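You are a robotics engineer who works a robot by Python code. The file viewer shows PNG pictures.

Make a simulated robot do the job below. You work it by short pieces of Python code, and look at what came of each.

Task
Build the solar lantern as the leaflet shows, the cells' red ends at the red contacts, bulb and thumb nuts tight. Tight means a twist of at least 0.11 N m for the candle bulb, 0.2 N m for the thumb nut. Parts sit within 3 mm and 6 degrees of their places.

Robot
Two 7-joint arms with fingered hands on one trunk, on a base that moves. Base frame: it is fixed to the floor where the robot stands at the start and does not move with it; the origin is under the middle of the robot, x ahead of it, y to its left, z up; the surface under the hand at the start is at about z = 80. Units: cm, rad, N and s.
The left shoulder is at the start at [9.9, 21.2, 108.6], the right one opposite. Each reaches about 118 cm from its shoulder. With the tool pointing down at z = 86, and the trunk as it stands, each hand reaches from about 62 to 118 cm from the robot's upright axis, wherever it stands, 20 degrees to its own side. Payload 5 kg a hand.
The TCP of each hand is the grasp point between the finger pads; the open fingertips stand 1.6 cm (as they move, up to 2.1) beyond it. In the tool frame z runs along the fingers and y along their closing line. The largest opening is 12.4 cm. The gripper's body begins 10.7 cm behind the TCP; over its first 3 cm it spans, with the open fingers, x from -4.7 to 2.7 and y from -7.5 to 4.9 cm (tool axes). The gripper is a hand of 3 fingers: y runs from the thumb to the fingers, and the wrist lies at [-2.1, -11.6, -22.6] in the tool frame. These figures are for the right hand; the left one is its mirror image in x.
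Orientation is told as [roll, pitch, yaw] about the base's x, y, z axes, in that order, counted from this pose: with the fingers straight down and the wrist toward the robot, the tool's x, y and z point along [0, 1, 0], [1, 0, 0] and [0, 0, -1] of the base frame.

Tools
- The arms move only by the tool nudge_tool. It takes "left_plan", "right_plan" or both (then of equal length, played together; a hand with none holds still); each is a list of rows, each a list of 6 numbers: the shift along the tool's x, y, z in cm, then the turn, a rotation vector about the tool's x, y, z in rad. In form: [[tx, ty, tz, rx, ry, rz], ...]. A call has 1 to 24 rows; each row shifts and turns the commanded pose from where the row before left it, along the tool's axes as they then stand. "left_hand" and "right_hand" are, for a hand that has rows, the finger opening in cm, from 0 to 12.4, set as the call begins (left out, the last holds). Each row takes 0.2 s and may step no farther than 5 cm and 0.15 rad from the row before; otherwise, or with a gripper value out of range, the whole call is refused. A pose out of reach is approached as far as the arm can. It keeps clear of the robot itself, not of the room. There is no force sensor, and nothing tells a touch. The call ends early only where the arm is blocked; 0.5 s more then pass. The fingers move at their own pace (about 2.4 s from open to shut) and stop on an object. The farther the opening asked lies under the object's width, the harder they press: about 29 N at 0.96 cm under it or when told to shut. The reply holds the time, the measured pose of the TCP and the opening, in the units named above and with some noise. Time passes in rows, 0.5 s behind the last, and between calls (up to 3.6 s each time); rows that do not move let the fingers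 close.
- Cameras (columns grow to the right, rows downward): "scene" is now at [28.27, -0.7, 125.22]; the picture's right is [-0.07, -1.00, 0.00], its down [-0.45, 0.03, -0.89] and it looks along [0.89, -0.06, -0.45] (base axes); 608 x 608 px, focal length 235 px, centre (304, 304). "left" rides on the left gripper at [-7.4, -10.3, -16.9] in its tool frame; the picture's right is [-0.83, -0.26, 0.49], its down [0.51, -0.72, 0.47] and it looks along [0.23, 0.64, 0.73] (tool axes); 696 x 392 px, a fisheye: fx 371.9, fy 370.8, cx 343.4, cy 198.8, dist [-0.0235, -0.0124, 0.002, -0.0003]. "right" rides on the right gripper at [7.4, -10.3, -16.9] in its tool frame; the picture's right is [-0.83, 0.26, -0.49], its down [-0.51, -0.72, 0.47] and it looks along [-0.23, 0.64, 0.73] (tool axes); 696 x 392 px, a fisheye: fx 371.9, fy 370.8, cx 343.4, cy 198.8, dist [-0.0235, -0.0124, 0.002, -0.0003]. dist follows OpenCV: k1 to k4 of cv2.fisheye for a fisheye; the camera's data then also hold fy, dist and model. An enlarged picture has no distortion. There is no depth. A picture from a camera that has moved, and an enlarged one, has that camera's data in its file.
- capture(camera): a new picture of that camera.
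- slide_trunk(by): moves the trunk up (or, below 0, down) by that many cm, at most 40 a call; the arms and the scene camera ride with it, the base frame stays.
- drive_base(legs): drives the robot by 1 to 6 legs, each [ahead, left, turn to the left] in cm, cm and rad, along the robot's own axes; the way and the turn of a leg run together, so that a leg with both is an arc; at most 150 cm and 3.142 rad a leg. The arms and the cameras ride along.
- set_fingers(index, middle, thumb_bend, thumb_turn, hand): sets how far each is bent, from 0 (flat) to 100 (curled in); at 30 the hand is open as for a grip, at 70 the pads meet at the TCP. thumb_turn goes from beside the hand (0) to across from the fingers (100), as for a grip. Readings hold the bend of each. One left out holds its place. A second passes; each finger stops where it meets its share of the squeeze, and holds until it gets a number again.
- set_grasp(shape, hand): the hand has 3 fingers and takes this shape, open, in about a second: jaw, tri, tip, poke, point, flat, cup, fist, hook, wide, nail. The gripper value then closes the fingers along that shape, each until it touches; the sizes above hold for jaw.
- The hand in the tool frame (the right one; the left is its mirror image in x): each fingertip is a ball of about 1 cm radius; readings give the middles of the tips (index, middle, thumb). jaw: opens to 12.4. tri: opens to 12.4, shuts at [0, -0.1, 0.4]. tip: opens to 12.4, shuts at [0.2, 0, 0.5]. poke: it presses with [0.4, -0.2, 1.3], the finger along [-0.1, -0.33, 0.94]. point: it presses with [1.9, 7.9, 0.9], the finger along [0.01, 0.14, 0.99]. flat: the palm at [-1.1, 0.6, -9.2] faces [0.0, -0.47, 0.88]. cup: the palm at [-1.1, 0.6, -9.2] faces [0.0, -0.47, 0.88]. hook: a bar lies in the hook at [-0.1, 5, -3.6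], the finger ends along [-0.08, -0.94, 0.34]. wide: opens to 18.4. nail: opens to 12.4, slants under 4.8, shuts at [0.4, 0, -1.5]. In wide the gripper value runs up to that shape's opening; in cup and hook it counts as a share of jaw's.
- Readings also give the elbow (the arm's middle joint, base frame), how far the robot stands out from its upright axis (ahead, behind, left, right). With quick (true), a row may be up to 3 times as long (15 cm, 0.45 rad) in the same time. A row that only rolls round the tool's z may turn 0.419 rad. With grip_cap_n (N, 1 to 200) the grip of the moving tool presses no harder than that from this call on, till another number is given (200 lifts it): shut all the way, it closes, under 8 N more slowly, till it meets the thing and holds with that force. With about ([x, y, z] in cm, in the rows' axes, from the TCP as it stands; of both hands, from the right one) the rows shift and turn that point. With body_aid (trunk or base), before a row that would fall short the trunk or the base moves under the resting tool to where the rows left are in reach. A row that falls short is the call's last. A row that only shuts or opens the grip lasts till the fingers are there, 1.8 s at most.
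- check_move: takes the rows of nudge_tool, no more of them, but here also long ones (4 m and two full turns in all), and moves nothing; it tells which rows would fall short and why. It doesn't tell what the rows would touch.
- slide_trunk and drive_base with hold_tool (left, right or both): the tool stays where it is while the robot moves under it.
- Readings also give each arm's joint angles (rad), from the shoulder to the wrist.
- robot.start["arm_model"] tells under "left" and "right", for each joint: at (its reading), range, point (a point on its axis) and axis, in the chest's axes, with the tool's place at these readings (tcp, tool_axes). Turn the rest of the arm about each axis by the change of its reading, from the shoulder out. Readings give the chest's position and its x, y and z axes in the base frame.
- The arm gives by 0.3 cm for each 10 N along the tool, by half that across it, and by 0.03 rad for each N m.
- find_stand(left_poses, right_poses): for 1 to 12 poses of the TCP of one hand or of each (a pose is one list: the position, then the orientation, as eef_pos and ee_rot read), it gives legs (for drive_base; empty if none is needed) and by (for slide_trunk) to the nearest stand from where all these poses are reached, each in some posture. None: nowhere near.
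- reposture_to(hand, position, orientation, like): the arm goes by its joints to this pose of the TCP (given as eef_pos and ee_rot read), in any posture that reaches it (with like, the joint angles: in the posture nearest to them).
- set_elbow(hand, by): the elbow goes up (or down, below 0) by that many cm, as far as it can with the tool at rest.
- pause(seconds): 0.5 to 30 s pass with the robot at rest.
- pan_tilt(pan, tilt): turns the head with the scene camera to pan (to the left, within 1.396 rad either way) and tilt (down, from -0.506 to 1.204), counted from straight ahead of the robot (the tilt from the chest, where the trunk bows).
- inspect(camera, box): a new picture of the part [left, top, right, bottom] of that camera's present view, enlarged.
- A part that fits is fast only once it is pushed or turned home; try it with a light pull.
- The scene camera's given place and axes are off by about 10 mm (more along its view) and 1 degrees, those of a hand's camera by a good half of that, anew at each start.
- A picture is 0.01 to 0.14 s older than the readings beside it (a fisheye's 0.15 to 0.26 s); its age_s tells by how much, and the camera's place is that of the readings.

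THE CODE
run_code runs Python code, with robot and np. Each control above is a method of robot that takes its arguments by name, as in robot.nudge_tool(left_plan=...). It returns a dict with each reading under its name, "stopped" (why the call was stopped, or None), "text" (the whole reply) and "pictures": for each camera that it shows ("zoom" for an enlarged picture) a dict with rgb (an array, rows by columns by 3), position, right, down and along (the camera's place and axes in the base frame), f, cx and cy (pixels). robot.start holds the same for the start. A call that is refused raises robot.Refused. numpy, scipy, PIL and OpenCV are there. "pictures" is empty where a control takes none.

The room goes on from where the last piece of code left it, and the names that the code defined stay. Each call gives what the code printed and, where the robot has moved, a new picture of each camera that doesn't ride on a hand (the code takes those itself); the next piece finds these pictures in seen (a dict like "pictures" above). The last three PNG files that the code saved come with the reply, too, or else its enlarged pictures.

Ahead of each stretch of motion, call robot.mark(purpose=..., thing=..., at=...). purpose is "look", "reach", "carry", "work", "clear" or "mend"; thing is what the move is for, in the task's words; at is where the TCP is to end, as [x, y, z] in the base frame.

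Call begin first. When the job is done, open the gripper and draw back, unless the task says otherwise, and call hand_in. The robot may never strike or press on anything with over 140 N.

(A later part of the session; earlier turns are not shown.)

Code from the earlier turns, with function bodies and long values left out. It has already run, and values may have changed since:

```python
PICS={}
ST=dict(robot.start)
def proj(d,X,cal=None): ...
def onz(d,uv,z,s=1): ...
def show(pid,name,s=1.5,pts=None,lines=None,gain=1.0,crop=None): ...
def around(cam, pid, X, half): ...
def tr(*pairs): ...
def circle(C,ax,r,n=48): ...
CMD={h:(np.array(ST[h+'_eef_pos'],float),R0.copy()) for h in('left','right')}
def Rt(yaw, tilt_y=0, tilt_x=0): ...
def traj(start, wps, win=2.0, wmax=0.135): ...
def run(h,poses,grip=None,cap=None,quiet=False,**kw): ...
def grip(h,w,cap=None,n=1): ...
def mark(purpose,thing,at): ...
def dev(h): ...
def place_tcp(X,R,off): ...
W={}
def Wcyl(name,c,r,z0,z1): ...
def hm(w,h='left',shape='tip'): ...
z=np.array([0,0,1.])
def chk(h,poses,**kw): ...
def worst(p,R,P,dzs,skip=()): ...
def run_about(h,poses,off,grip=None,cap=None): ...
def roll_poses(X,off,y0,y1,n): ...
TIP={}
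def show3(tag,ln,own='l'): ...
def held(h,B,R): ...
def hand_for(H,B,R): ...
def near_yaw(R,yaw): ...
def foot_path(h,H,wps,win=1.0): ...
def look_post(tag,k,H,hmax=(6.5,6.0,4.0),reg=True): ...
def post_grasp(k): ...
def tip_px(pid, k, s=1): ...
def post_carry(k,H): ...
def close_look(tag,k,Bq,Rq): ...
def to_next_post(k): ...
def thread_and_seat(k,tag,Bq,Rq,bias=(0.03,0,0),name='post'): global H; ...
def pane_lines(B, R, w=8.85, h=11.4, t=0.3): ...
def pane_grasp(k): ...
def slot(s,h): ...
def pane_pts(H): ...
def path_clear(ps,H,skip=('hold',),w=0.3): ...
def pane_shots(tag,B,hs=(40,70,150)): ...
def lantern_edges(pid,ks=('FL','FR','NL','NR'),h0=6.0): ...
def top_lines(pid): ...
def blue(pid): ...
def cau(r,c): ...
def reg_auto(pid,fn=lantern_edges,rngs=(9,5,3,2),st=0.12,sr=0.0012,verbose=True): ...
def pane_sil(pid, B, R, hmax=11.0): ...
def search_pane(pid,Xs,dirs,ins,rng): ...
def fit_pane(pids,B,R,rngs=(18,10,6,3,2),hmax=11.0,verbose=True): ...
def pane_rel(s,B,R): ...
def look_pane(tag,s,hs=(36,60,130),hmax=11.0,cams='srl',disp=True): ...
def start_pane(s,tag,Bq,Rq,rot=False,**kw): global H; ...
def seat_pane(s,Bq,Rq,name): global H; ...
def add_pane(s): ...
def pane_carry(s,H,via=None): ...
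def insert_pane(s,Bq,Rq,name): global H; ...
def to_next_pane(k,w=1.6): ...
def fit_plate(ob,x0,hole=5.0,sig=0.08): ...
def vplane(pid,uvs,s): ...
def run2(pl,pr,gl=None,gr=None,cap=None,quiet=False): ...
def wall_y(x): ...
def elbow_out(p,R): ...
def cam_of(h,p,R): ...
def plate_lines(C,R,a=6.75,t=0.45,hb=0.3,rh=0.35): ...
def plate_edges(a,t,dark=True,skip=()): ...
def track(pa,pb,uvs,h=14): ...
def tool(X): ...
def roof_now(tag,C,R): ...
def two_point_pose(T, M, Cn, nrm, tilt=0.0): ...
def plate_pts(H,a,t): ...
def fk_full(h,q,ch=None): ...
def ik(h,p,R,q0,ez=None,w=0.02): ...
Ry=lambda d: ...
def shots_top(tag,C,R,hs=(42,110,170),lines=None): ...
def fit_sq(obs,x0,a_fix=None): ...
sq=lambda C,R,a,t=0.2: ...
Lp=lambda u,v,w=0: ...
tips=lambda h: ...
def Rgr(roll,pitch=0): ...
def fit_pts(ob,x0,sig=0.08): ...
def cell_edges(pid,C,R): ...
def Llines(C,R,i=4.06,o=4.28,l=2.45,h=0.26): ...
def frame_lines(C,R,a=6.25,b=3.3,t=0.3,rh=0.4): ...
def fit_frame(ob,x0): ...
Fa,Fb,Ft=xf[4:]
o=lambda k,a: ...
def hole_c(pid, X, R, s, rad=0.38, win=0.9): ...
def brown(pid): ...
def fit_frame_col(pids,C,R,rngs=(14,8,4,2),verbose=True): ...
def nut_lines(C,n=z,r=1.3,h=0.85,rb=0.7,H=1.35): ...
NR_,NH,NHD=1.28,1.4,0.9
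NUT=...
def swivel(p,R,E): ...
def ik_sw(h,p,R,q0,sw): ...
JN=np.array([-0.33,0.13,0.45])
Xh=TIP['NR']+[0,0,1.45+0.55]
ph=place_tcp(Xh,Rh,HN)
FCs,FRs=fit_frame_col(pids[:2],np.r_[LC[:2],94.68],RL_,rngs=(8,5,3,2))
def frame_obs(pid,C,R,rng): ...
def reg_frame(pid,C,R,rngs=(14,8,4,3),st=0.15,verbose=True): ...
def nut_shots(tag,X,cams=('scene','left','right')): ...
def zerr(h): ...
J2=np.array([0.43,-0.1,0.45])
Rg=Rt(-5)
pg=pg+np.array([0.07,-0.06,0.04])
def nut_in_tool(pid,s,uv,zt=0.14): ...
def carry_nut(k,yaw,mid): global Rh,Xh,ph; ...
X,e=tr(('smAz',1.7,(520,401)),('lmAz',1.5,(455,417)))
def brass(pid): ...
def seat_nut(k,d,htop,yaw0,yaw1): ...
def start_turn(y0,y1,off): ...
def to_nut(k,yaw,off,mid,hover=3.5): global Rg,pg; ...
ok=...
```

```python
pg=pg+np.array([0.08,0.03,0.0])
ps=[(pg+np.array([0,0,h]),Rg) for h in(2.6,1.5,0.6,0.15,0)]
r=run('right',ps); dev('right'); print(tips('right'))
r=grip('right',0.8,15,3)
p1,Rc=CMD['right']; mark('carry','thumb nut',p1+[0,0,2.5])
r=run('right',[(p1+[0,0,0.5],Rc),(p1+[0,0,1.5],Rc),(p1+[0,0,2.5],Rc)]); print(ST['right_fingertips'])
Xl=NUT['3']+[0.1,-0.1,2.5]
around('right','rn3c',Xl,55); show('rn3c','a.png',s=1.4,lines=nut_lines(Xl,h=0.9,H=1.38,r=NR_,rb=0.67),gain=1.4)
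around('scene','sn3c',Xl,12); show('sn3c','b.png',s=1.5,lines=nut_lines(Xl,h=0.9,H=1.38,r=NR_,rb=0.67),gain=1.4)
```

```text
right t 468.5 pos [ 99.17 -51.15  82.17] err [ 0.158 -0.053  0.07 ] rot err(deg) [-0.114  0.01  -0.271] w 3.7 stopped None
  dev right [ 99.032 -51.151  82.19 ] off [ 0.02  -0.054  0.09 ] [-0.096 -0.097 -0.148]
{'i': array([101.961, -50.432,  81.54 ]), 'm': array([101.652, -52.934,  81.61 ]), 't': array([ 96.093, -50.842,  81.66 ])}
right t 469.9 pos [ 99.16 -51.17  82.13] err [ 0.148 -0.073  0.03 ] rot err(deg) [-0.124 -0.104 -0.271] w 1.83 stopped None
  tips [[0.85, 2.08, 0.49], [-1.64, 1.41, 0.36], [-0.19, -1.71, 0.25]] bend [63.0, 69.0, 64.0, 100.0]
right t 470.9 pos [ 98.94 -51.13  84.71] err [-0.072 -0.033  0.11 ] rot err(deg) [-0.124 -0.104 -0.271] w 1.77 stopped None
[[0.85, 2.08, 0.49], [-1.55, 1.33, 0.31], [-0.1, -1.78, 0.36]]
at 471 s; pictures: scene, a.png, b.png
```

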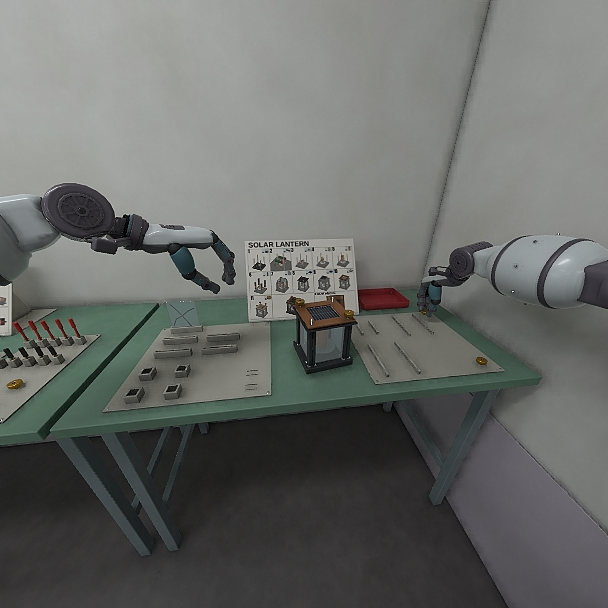

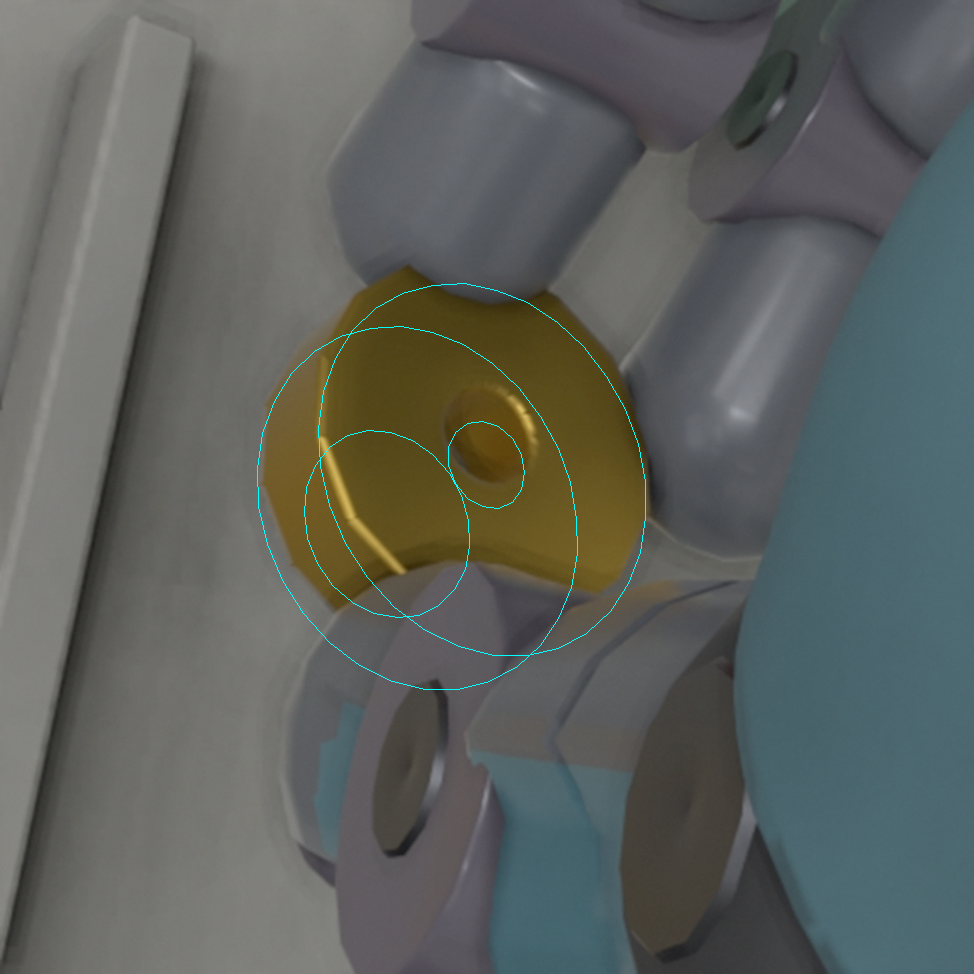

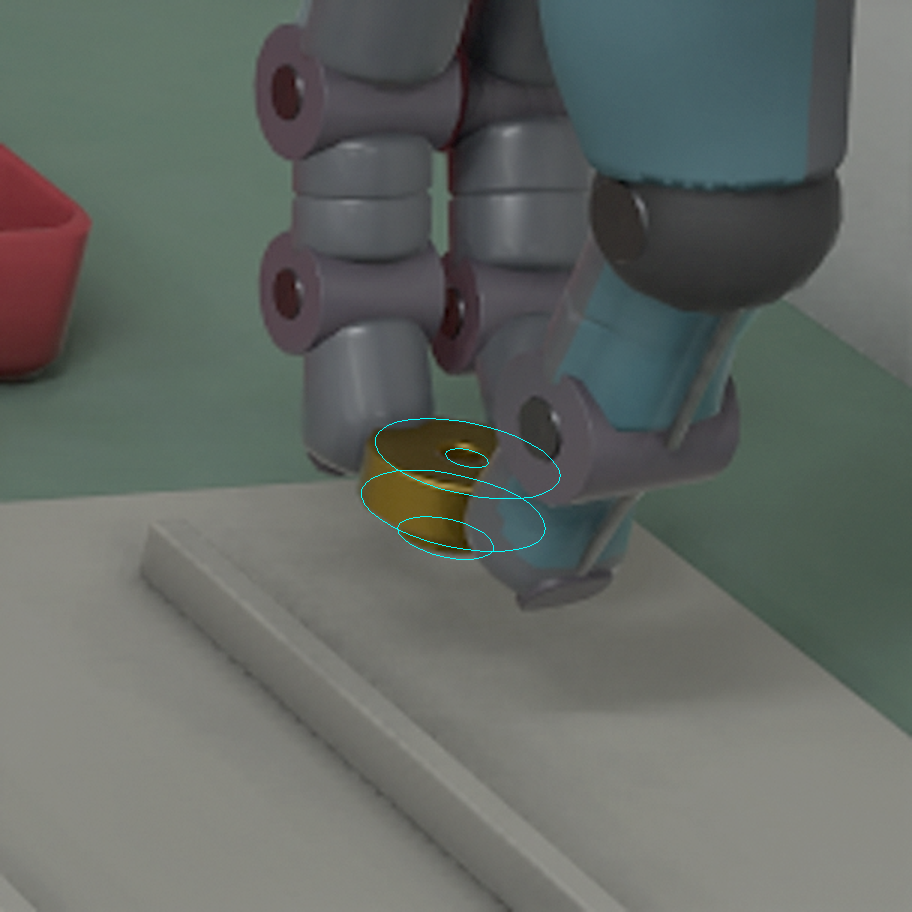

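```python
HN=nut_in_tool('rn3c',1.4,(488,433))-nut_in_tool('rnAz',1.5,(655,422))+np.array([-0.33,0.12,0.14]); print(HN)
W.pop('nut3')
ps,ok=carry_nut('FR',85,[(np.array([95.5,-40,94.]),Rt(15),4.2),(np.array([90.5,-23,99.8]),Rt(62),4.2)])
if ok:
    mark('carry','thumb nut',ph)
    r=run('right',ps+[ps[-1]]*2); dev('right'); print(ST['right_fingertips'],ST['right_joint angles'])
    nut_shots('oA',Xh-[0,0,1.5]); reg_auto('roA'); reg_frame('roA',FCs,FRs)
    for p in('soAz','roAz','loAz'): show(p,p+'.png',s=1.7 if p[0]=='s' else 1.5,lines=nut_lines(Xh,h=0.9,H=1.38,r=NR_,rb=0.67)+[circle(TIP['FR'],z,0.19,12),circle(TIP['FR']-[0,0,1.58],z,0.3,12)]+frame_lines(FCs,FRs,Fa,Fb,Ft,0.38)[:4],gain=1.3)
```

```text
[0.367 0.214 0.14 ]
16
every row is in reach
right fingertips at the last pose, as now bent (base frame): [[87.7, -12.3, 97.8], [90.1, -13.2, 98.0], [88.3, -16.2, 98.0]]
[(2.34, 'railB'), (4.19, 'railB'), (7.14, 'railB'), (9.4, 'railA'), (8.44, 'leaflet'), (7.62, 'leaflet'), (6.8, 'leaflet'), (5.58, 'leaflet'), (5.8, 'leaflet'), (6.51, 'leaflet'), (5.38, 'roof'), (3.24, 'rodFR'), (2.08, 'rodFR'), (1.88, 'rodFR'), (1.41, 'rodFR'), (1.19, 'rodFR')] [ 6.2 11. ]
right t 474.5 pos [ 88.46 -14.41  98.32] err [ 0.147 -0.039  0.04 ] rot err(deg) [-0.238 -0.094 -0.087] w 1.67 stopped None
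  dev right [ 88.42  -14.443  98.363] off [ 0.106 -0.072  0.083] [-0.104 -0.001 -0.19 ]
[[0.77, 2.01, 0.48], [-1.6, 1.23, 0.19], [0.07, -1.84, 0.26]] [-0.806, 2.52, 1.604, 1.173, 2.145, -1.325, -0.953]
  reg roA [-0.091  0.048  0.044] [ 0.01  0.02 -0.  ] n 48 med 0.5
  regF roA [ 0.043 -0.021 -0.307] n 279 med 0.65
at 475 s; pictures: scene, soAz.png, roAz.png, loAz.png
```

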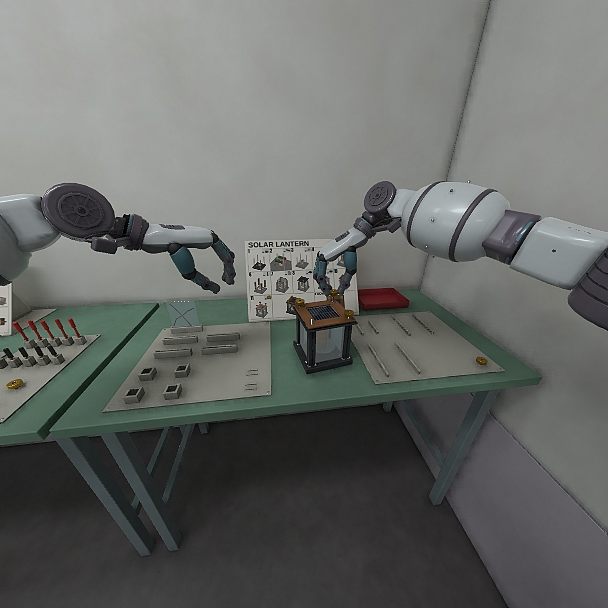

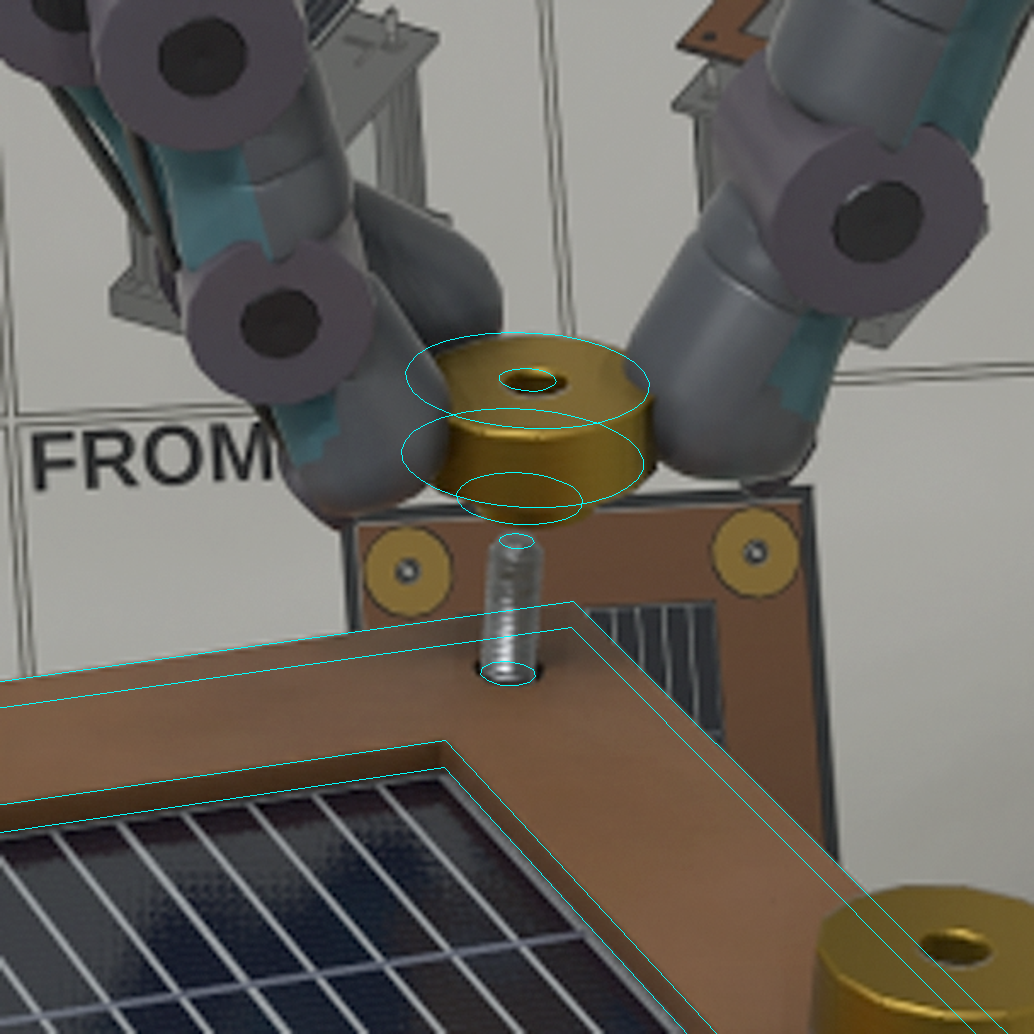

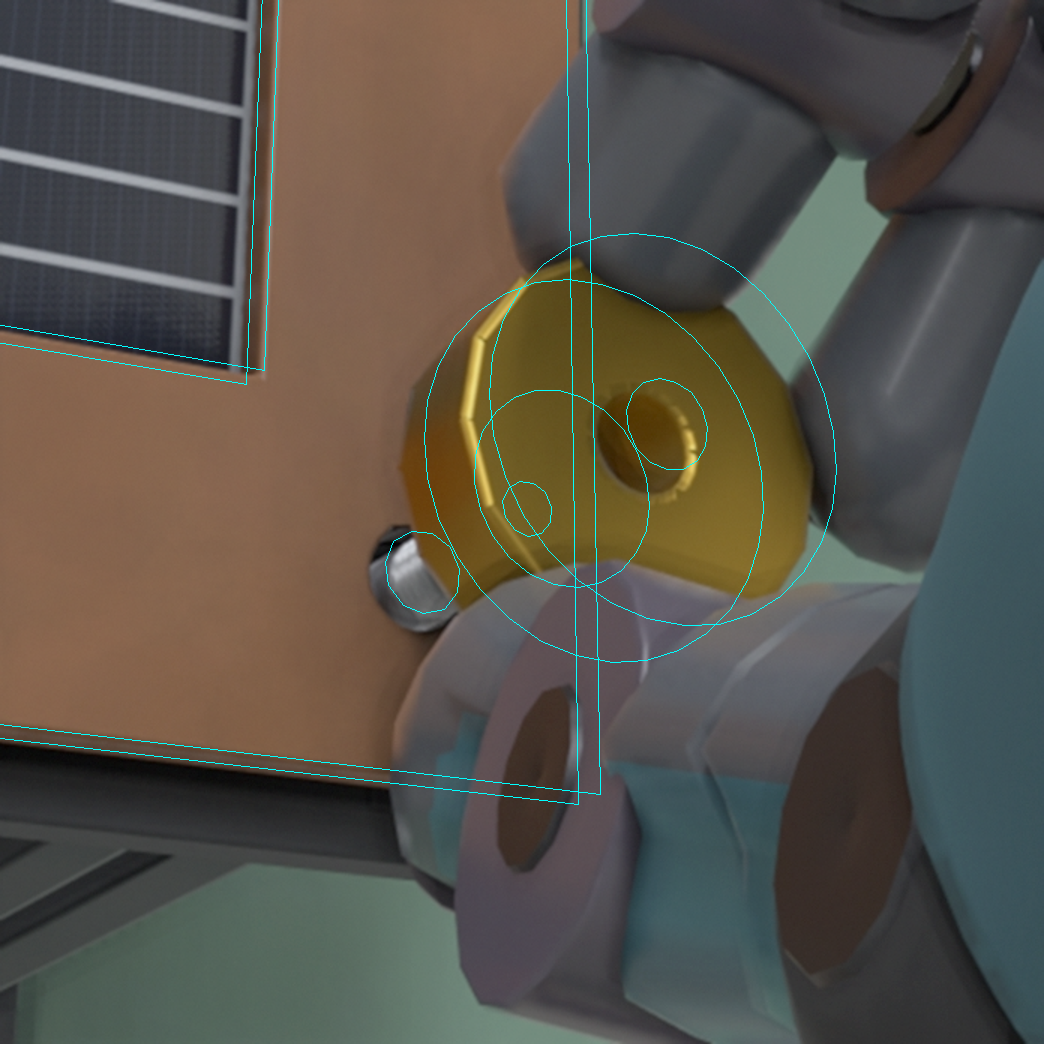

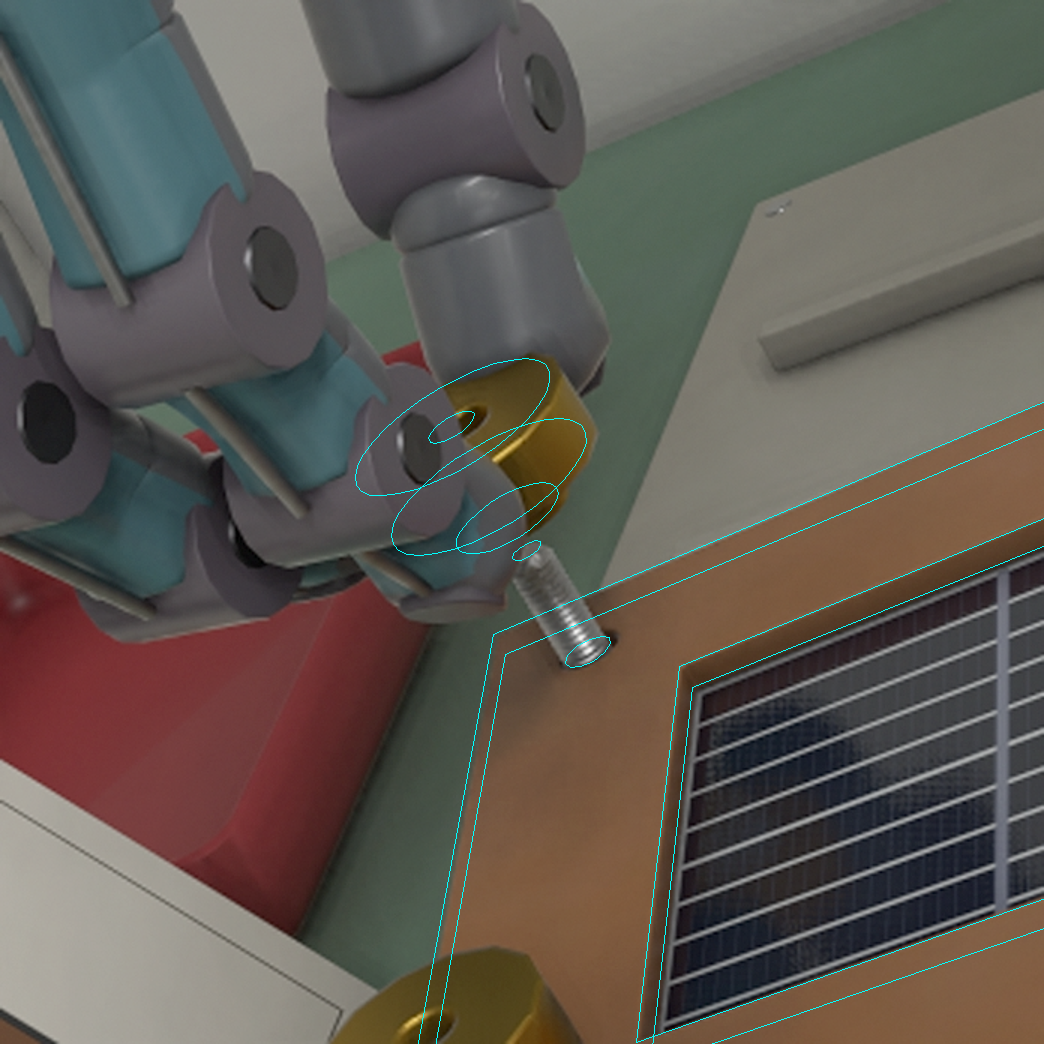

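```python
X,e=tr(('soAz',1.7,(535,382)),('loAz',1.5,(463,422)),('roAz',1.5,(644,443))); print(X-TIP['FR'],e)
X2,e=tr(('soAz',1.7,(535,382)),('loAz',1.5,(463,422))); print(X2-TIP['FR'],e)
dd=(X+X2)/2-TIP['FR']; d=-dd[:2]+np.array([0,0.025])
ok=seat_nut('FR',d,dd[2],85,0); print(ok)
nut_shots('oB',TIP['FR']+[0,0,0.3],cams=('scene','right'))
for p in('soBz','roBz'): show(p,p+'.png',s=1.7 if p[0]=='s' else 1.5,lines=nut_lines(TIP['FR']+[0,0,0.29],h=0.9,H=1.38,r=NR_,rb=0.67),gain=1.3)
```

```text
[-0.089 -0.11   1.851] [0.065 0.007 0.06 ]
[-0.134 -0.046  1.898] [0.018 0.018]
entered [-0.001 -0.105  0.02 ] [[0.77, 2.01, 0.48], [-1.6, 1.23, 0.19], [0.06, -1.87, 0.35]]
at thread [0.182 0.095 0.039] [[0.79, 1.88, 0.55], [-1.6, 1.23, 0.19], [0.03, -1.86, 0.29]]
True
at 477 s; pictures: scene, soBz.png, roBz.png
```

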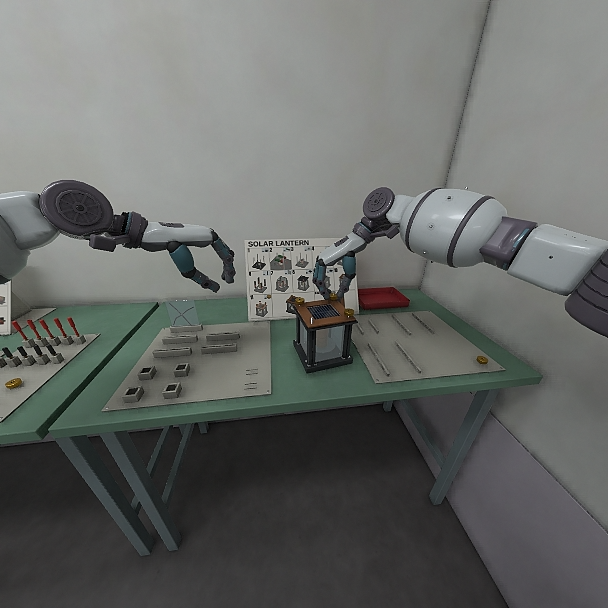

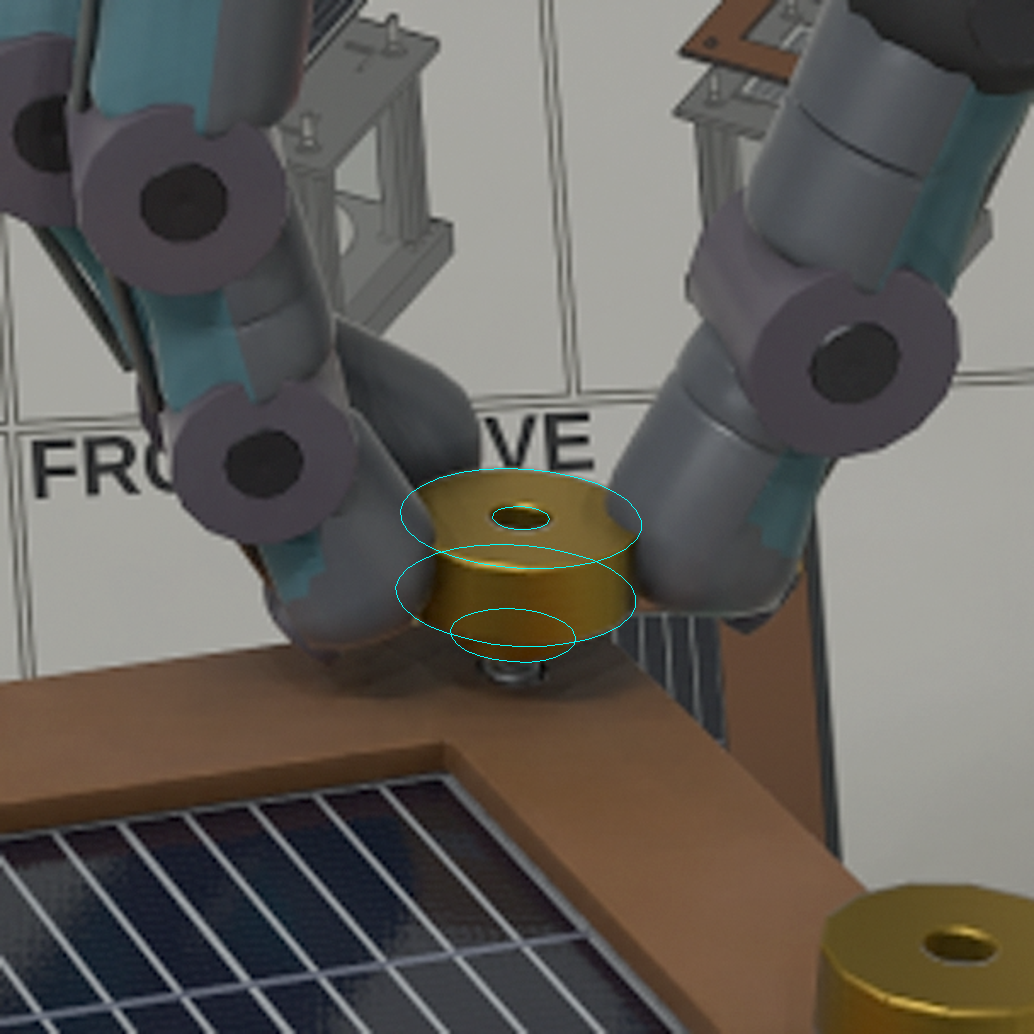

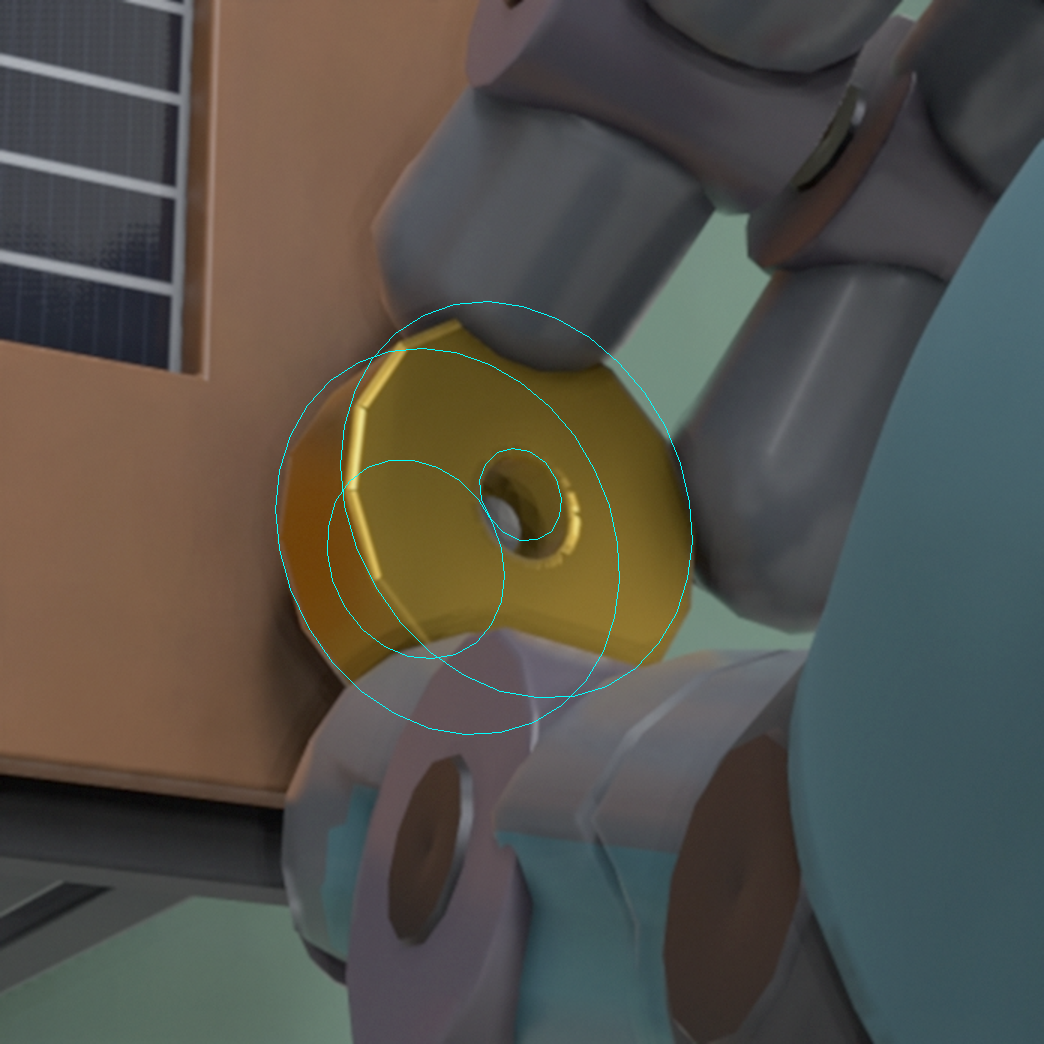

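```python
ok=start_turn(85,-26,(0.36,0.17)); Wcyl('nutOnFR',TIP['FR'],NR_,94.7,96.55)
NUT['4']=np.array([75.0,-54.8,82.03]); Wcyl('nut4',NUT['4'],NR_,80.5,82.03)
def elbow_path(ps,sw=20):
    q=np.array(ST['right_joint angles']); out=[]
    for p,R in ps:
        q,E,e=ik_sw('right',p,R,q,sw); out.append((round(E[1]-wall_y(E[0])-9.5,1),round(q[1],2),round(q[5],2)))
    return out
for yaw in(-95,-110):
    ps,ok=to_nut('4',yaw,JN,[(np.array([85,-28,99.5]),Rt(-50),4.3)])
    print(elbow_path(ps+[(pg,Rg)]))
```

```text
every row is in reach
right fingertips at the last pose, as now bent (base frame): [[89.9, -14.5, 96.1], [88.3, -16.4, 96.4], [86.2, -13.5, 96.3]]
right t 479.5 pos [ 87.89 -14.38  96.56] err [ 0.12  -0.064 -0.065] rot err(deg) [ 0.183 -0.408 -0.126] w 1.7 stopped None
[-0.086 -0.065  0.05 ] [[0.79, 1.88, 0.55], [-1.6, 1.23, 0.19], [-0.17, -1.91, 0.31]]
[ 75.26  -54.699  82.1  ] [('ttip', (0.62, 'nut4')), ('itip', (0.65, 'nut4')), ('tdist', (0.67, 'nut4'))]
16
every row is in reach
right fingertips at the last pose, as now bent (base frame): [[75.9, -56.7, 81.6], [73.5, -55.8, 81.9], [75.3, -52.8, 81.8]]
[(0.37, 'nutOnFR'), (0.8, 'nutOnFR'), (1.9, 'nutOnFR'), (3.16, 'nutOnFR'), (4.81, 'roof'), (7.4, 'nutOnNR'), (9.48, 'nutOnNR'), (12.16, 'nutOnNR'), (14.34, 'railA'), (13.9, 'nut4'), (10.62, 'nut4'), (8.23, 'nut4'), (6.57, 'nut4'), (4.57, 'nut4'), (2.99, 'nut4'), (2.48, 'nut4')] [ 0.7 20.6]
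[(np.float64(17.4), np.float64(2.55), np.float64(-1.35)), (np.float64(17.5), np.float64(2.55), np.float64(-1.36)), (np.float64(17.2), np.float64(2.55), np.float64(-1.38)), (np.float64(15.8), np.float64(2.51), np.float64(-1.42)), (np.float64(14.2), np.float64(2.47), np.float64(-1.48)), (np.float64(12.6), np.float64(2.43), np.float64(-1.53)), (np.float64(11.0), np.float64(2.38), np.float64(-1.57)), (np.float64(9.3), np.float64(2.34), np.float64(-1.6)), (np.float64(7.8), np.float64(2.29), np.float64(-1.64)), (np.float64(6.4), np.float64(2.25), np.float64(-1.66)), (np.float64(5.1), np.float64(2.2), np.float64(-1.69)), (np.float64(4.0), np.float64(2.16), np.float64(-1.71)), (np.float64(3.1), np.float64(2.13), np.float64(-1.72)), (np.float64(2.7), np.float64(2.11), np.float64(-1.71)), (np.float64(2.6), np.float64(2.11), np.float64(-1.69)), (np.float64(2.6), np.float64(2.11), np.float64(-1.68)), (np.float64(2.4), np.float64(2.11), np.float64(-1.66))]
[ 75.275 -54.791  82.1  ] [('ttip', (0.62, 'nut4')), ('itip', (0.65, 'nut4')), ('tdist', (0.67, 'nut4'))]
17
every row is in reach
right fingertips at the last pose, as now bent (base frame): [[75.4, -56.8, 81.6], [73.3, -55.4, 81.9], [75.8, -53.0, 81.8]]
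[(0.37, 'nutOnFR'), (0.8, 'nutOnFR'), (1.88, 'nutOnFR'), (3.13, 'nutOnFR'), (4.76, 'roof'), (7.33, 'roof'), (9.24, 'nutOnNR'), (11.48, 'nutOnNR'), (14.05, 'roof'), (14.39, 'railA'), (12.54, 'nut4'), (9.92, 'nut4'), (7.99, 'nut4'), (6.5, 'nut4'), (4.59, 'nut4'), (3.01, 'nut4'), (2.47, 'nut4')] [ 2.  20.2]
[(np.float64(17.4), np.float64(2.55), np.float64(-1.35)), (np.float64(17.5), np.float64(2.55), np.float64(-1.36)), (np.float64(17.2), np.float64(2.55), np.float64(-1.38)), (np.float64(15.9), np.float64(2.51), np.float64(-1.42)), (np.float64(14.2), np.float64(2.47), np.float64(-1.48)), (np.float64(12.7), np.float64(2.43), np.float64(-1.53)), (np.float64(11.4), np.float64(2.39), np.float64(-1.58)), (np.float64(10.1), np.float64(2.36), np.float64(-1.63)), (np.float64(9.0), np.float64(2.32), np.float64(-1.68)), (np.float64(7.9), np.float64(2.29), np.float64(-1.72)), (np.float64(6.8), np.float64(2.26), np.float64(-1.75)), (np.float64(5.8), np.float64(2.23), np.float64(-1.78)), (np.float64(4.9), np.float64(2.2), np.float64(-1.81)), (np.float64(4.1), np.float64(2.17), np.float64(-1.83)), (np.float64(3.8), np.float64(2.16), np.float64(-1.82)), (np.float64(3.8), np.float64(2.16), np.float64(-1.8)), (np.float64(3.8), np.float64(2.16), np.float64(-1.79)), (np.float64(3.7), np.float64(2.15), np.float64(-1.77))]
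at 479 s; pictures: scene
```

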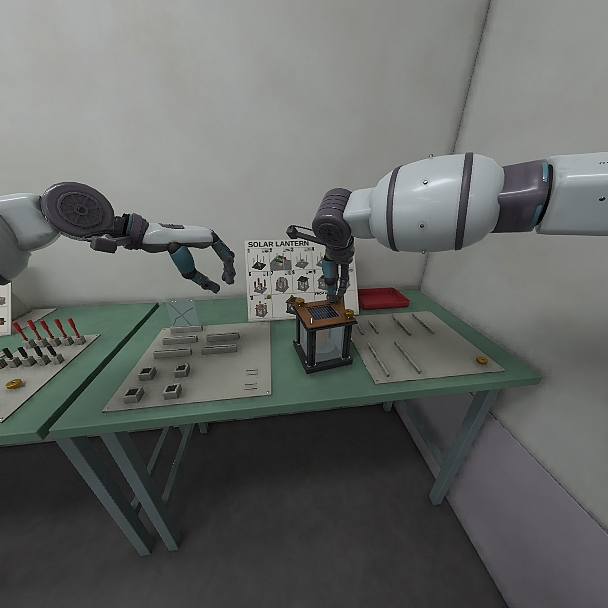

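```python
p0,Rc=CMD['right']
mark('clear','thumb nut',p0+[0,0,3]); r=grip('right',3.8,None,1)
mark('reach','thumb nut',pg)
r=run('right',ps+[ps[-1]]); dev('right'); print(ST['right_elbow'],ST['right_joint angles'],ST['stands out'])
around('right','rn4',NUT['4'],70); around('scene','sn4b',NUT['4']+[0,0,1],14); around('left','ln4b',NUT['4']+[0,0,1],14)
ln=nut_lines(NUT['4'],h=0.9,H=1.4,r=NR_)
show('rn4','a.png',s=1.5,lines=ln,gain=1.3); show('sn4b','b.png',s=1.7,lines=ln,gain=1.3)
```

```text
right t 480.9 pos [ 87.8  -14.24  96.69] err [0.03  0.076 0.065] rot err(deg) [ 0.028 -0.205 -0.012] w 3.93 stopped None
  tips [[0.79, 2.92, 0.5], [-1.68, 2.78, 0.46], [-0.07, -3.05, 0.27]] bend [58.0, 58.0, 57.0, 100.0]
right t 484.6 pos [ 75.23 -54.78  85.56] err [-0.045  0.011 -0.04 ] rot err(deg) [ 0.113  0.142 -0.237] w 3.92 stopped None
  dev right [ 75.334 -54.695  85.663] off [0.059 0.096 0.063] [-0.057  0.086 -0.096]
[37.85, -58.7, 120.31] [-0.461, 2.19, 0.845, 1.546, 1.428, -1.745, 2.402] [88.2, 29.7, 68.9, 67.7]
at 485 s; pictures: scene, a.png, b.png
```

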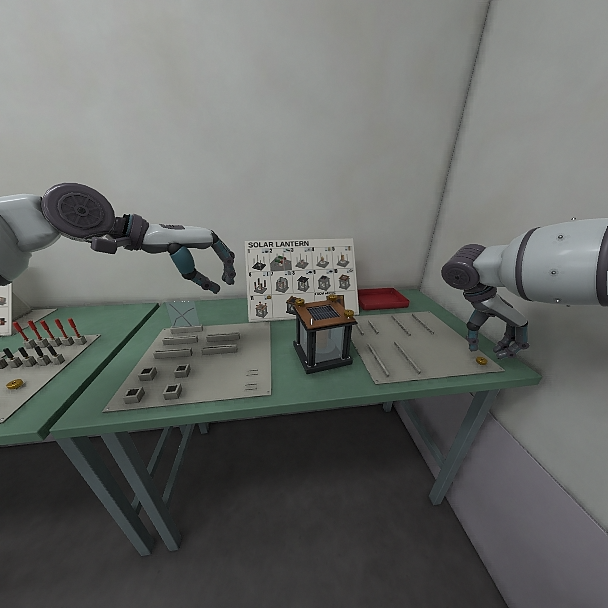

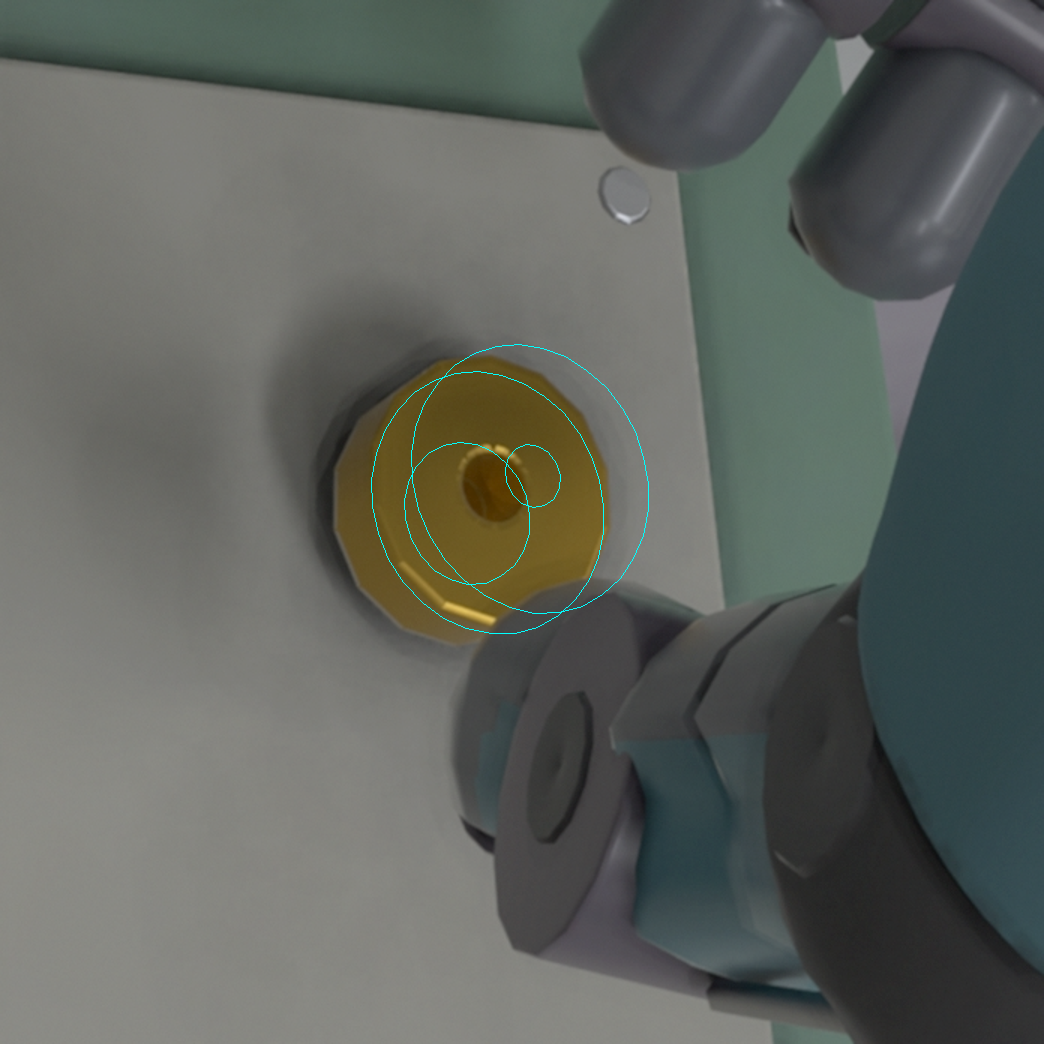

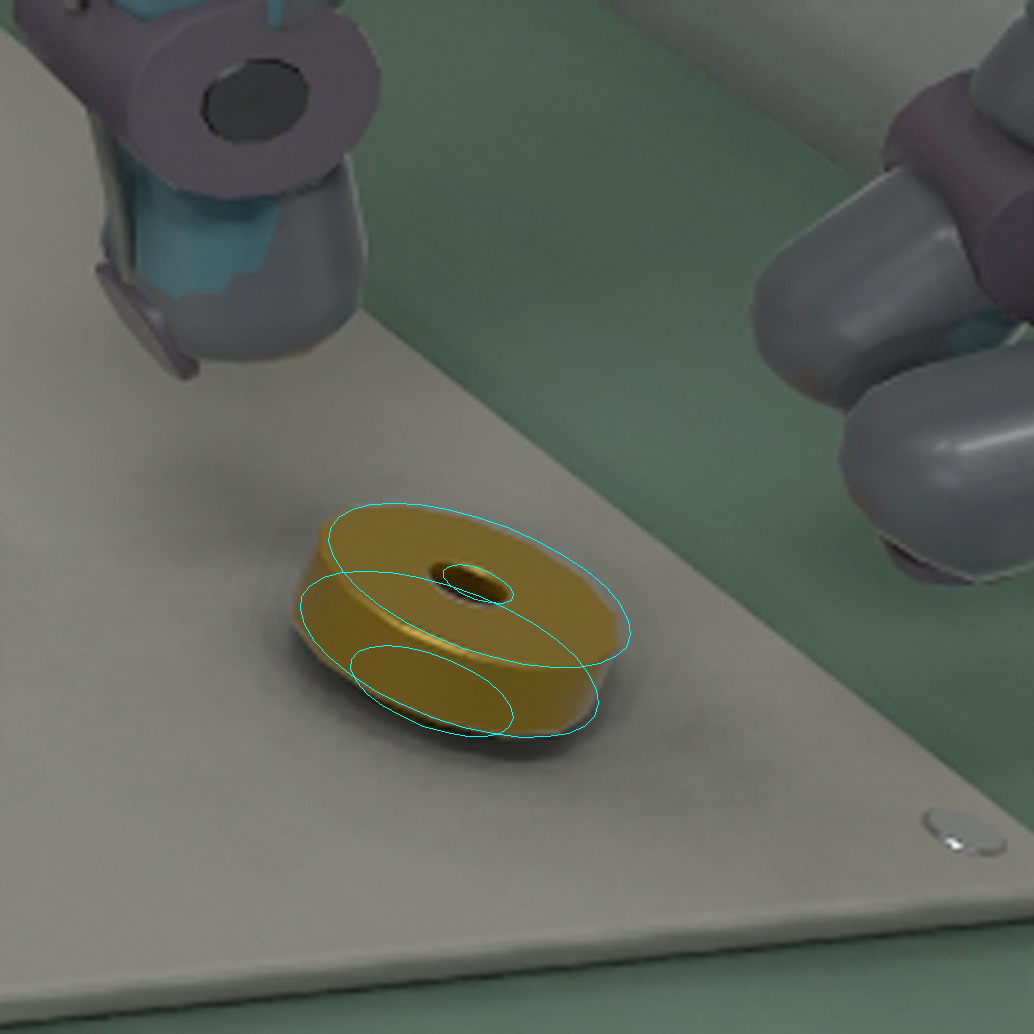

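```python
X,e=tr(('rn4',1.5,(494,486)),('sn4b',1.7,(471,583))); print(X,e,onz('rn4',np.array((494,486))/1.5,82.0),onz('rn4',np.array((494,486))/1.5,81.85))
Xa=onz('rn4',np.array((494,486))/1.5,np.clip(X[2],81.88,82.03)); print(Xa)
NUT['4']=Xa
pg=place_tcp(Xa-[0,0,0.36],Rg,JN)-np.array([0.05,0.05,0]); pg[2]=max(pg[2],82.05); print(pg)
ps=[(pg+np.array([0,0,h]),Rg) for h in(2.6,1.5,0.6,0.15,0)]
r=run('right',ps); dev('right'); print(tips('right'),ST['stands out'])
around('scene','sn4c',NUT['4']+[0,0,0.5],14); show('sn4c','a.png',s=1.5,gain=1.4)
around('right','rn4c',NUT['4'],55); show('rn4c','b.png',s=1.4,gain=1.4)
```

```text
[ 75.244 -54.831  81.83 ] [0.116 0.116] [ 75.409 -54.67   82.   ] [ 75.332 -54.717  81.85 ]
[ 75.348 -54.708  81.88 ]
[ 75.652 -54.749  82.05 ]
right t 485.9 pos [ 75.59 -54.77  82.  ] err [-0.062 -0.021 -0.05 ] rot err(deg) [-0.142  0.113 -0.18 ] w 3.93 stopped None
  dev right [ 75.622 -54.724  82.152] off [-0.031  0.024  0.102] [-0.087  0.116 -0.202]
{'i': array([ 75.396, -57.763,  81.55 ]), 'm': array([ 73.123, -56.786,  81.59 ]), 't': array([ 76.63 , -51.859,  81.78 ])} [88.6, 29.7, 68.9, 67.3]
at 486 s; pictures: scene, a.png, b.png
```

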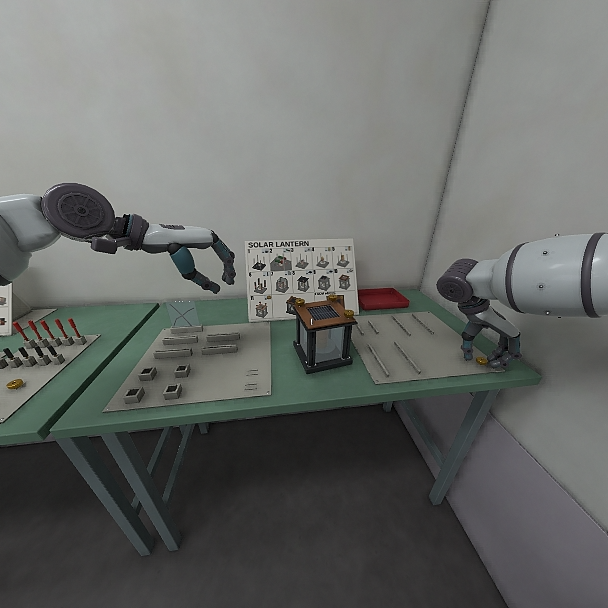

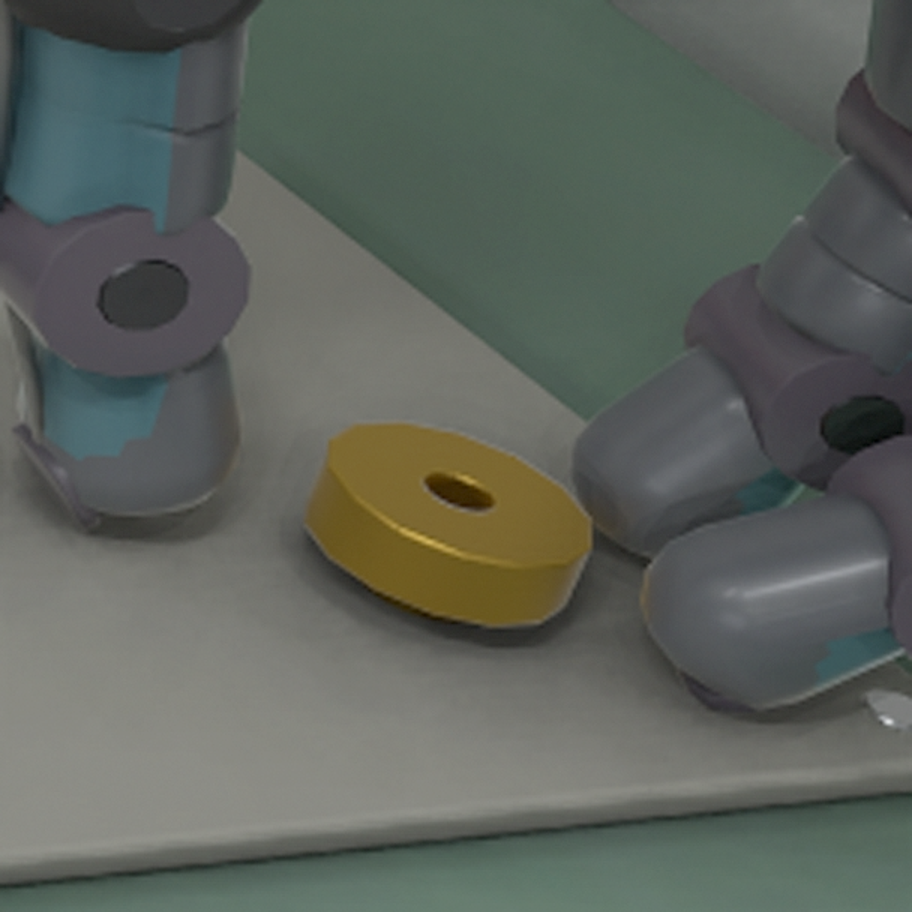

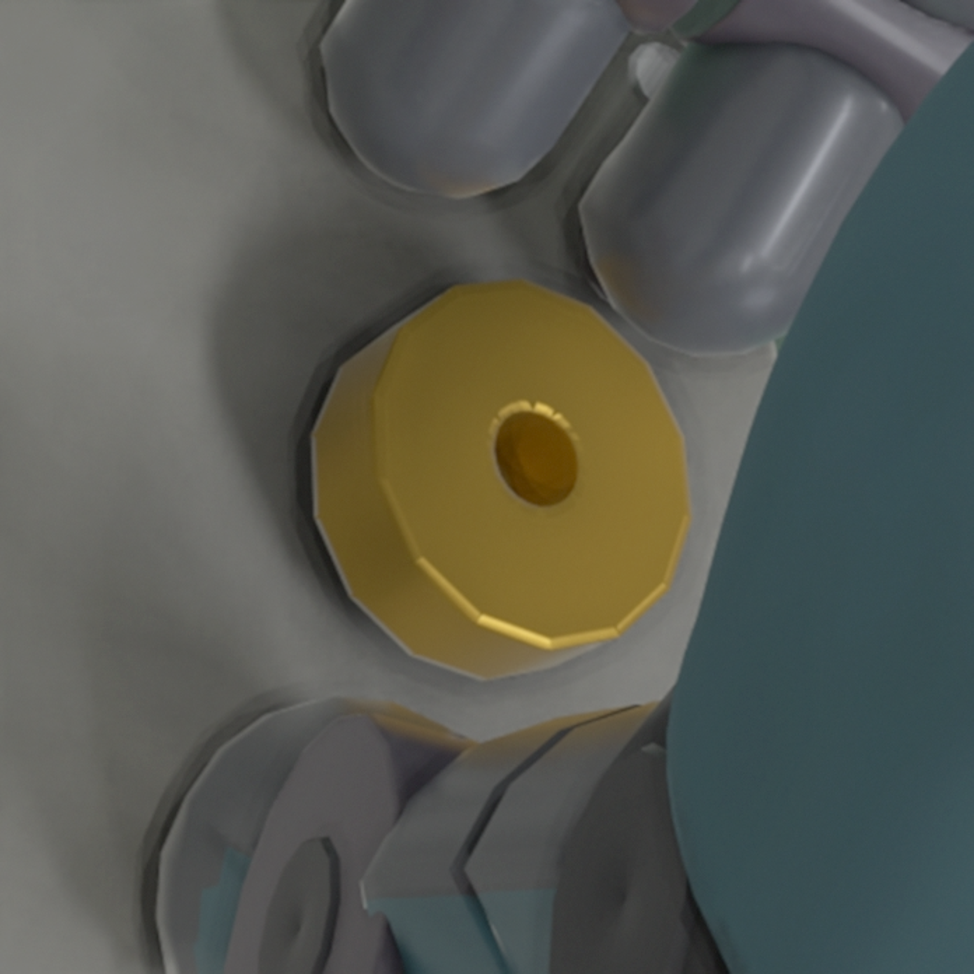

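```python
p1,Rc=CMD['right']; p1=p1+np.array([0,0,-0.06])+Rc@np.array([-0.12,0,0])
r=run('right',[(p1,Rc)]*3,grip=0.8,cap=15); print(ST['right_fingertips'])
mark('carry','thumb nut',p1+[0,0,2.5])
r=run('right',[(p1+[0,0,0.5],Rc),(p1+[0,0,1.5],Rc),(p1+[0,0,2.5],Rc)]); print(ST['right_fingertips'])
Xl=NUT['4']+[0,0,2.5]
around('right','rn4d',Xl,55); show('rn4d','a.png',s=1.4,lines=nut_lines(Xl,h=0.9,H=1.38,r=NR_,rb=0.67),gain=1.4)
around('scene','sn4d',Xl,12); show('sn4d','b.png',s=1.5,lines=nut_lines(Xl,h=0.9,H=1.38,r=NR_,rb=0.67),gain=1.4)
```

```text
right t 486.9 pos [ 75.57 -54.77  82.04] err [ 0.031 -0.062  0.05 ] rot err(deg) [-0.142  0.113 -0.18 ] w 1.92 stopped None
[[0.87, 1.71, 0.52], [-1.58, 1.67, 0.52], [-0.05, -2.12, 0.29]]
right t 487.9 pos [ 75.46 -54.64  84.6 ] err [-0.079  0.068  0.11 ] rot err(deg) [ 0.02   0.054 -0.065] w 1.62 stopped None
[[0.94, 1.44, 0.52], [-1.58, 1.67, 0.52], [0.04, -2.05, 0.31]]
at 488 s; pictures: scene, a.png, b.png
```

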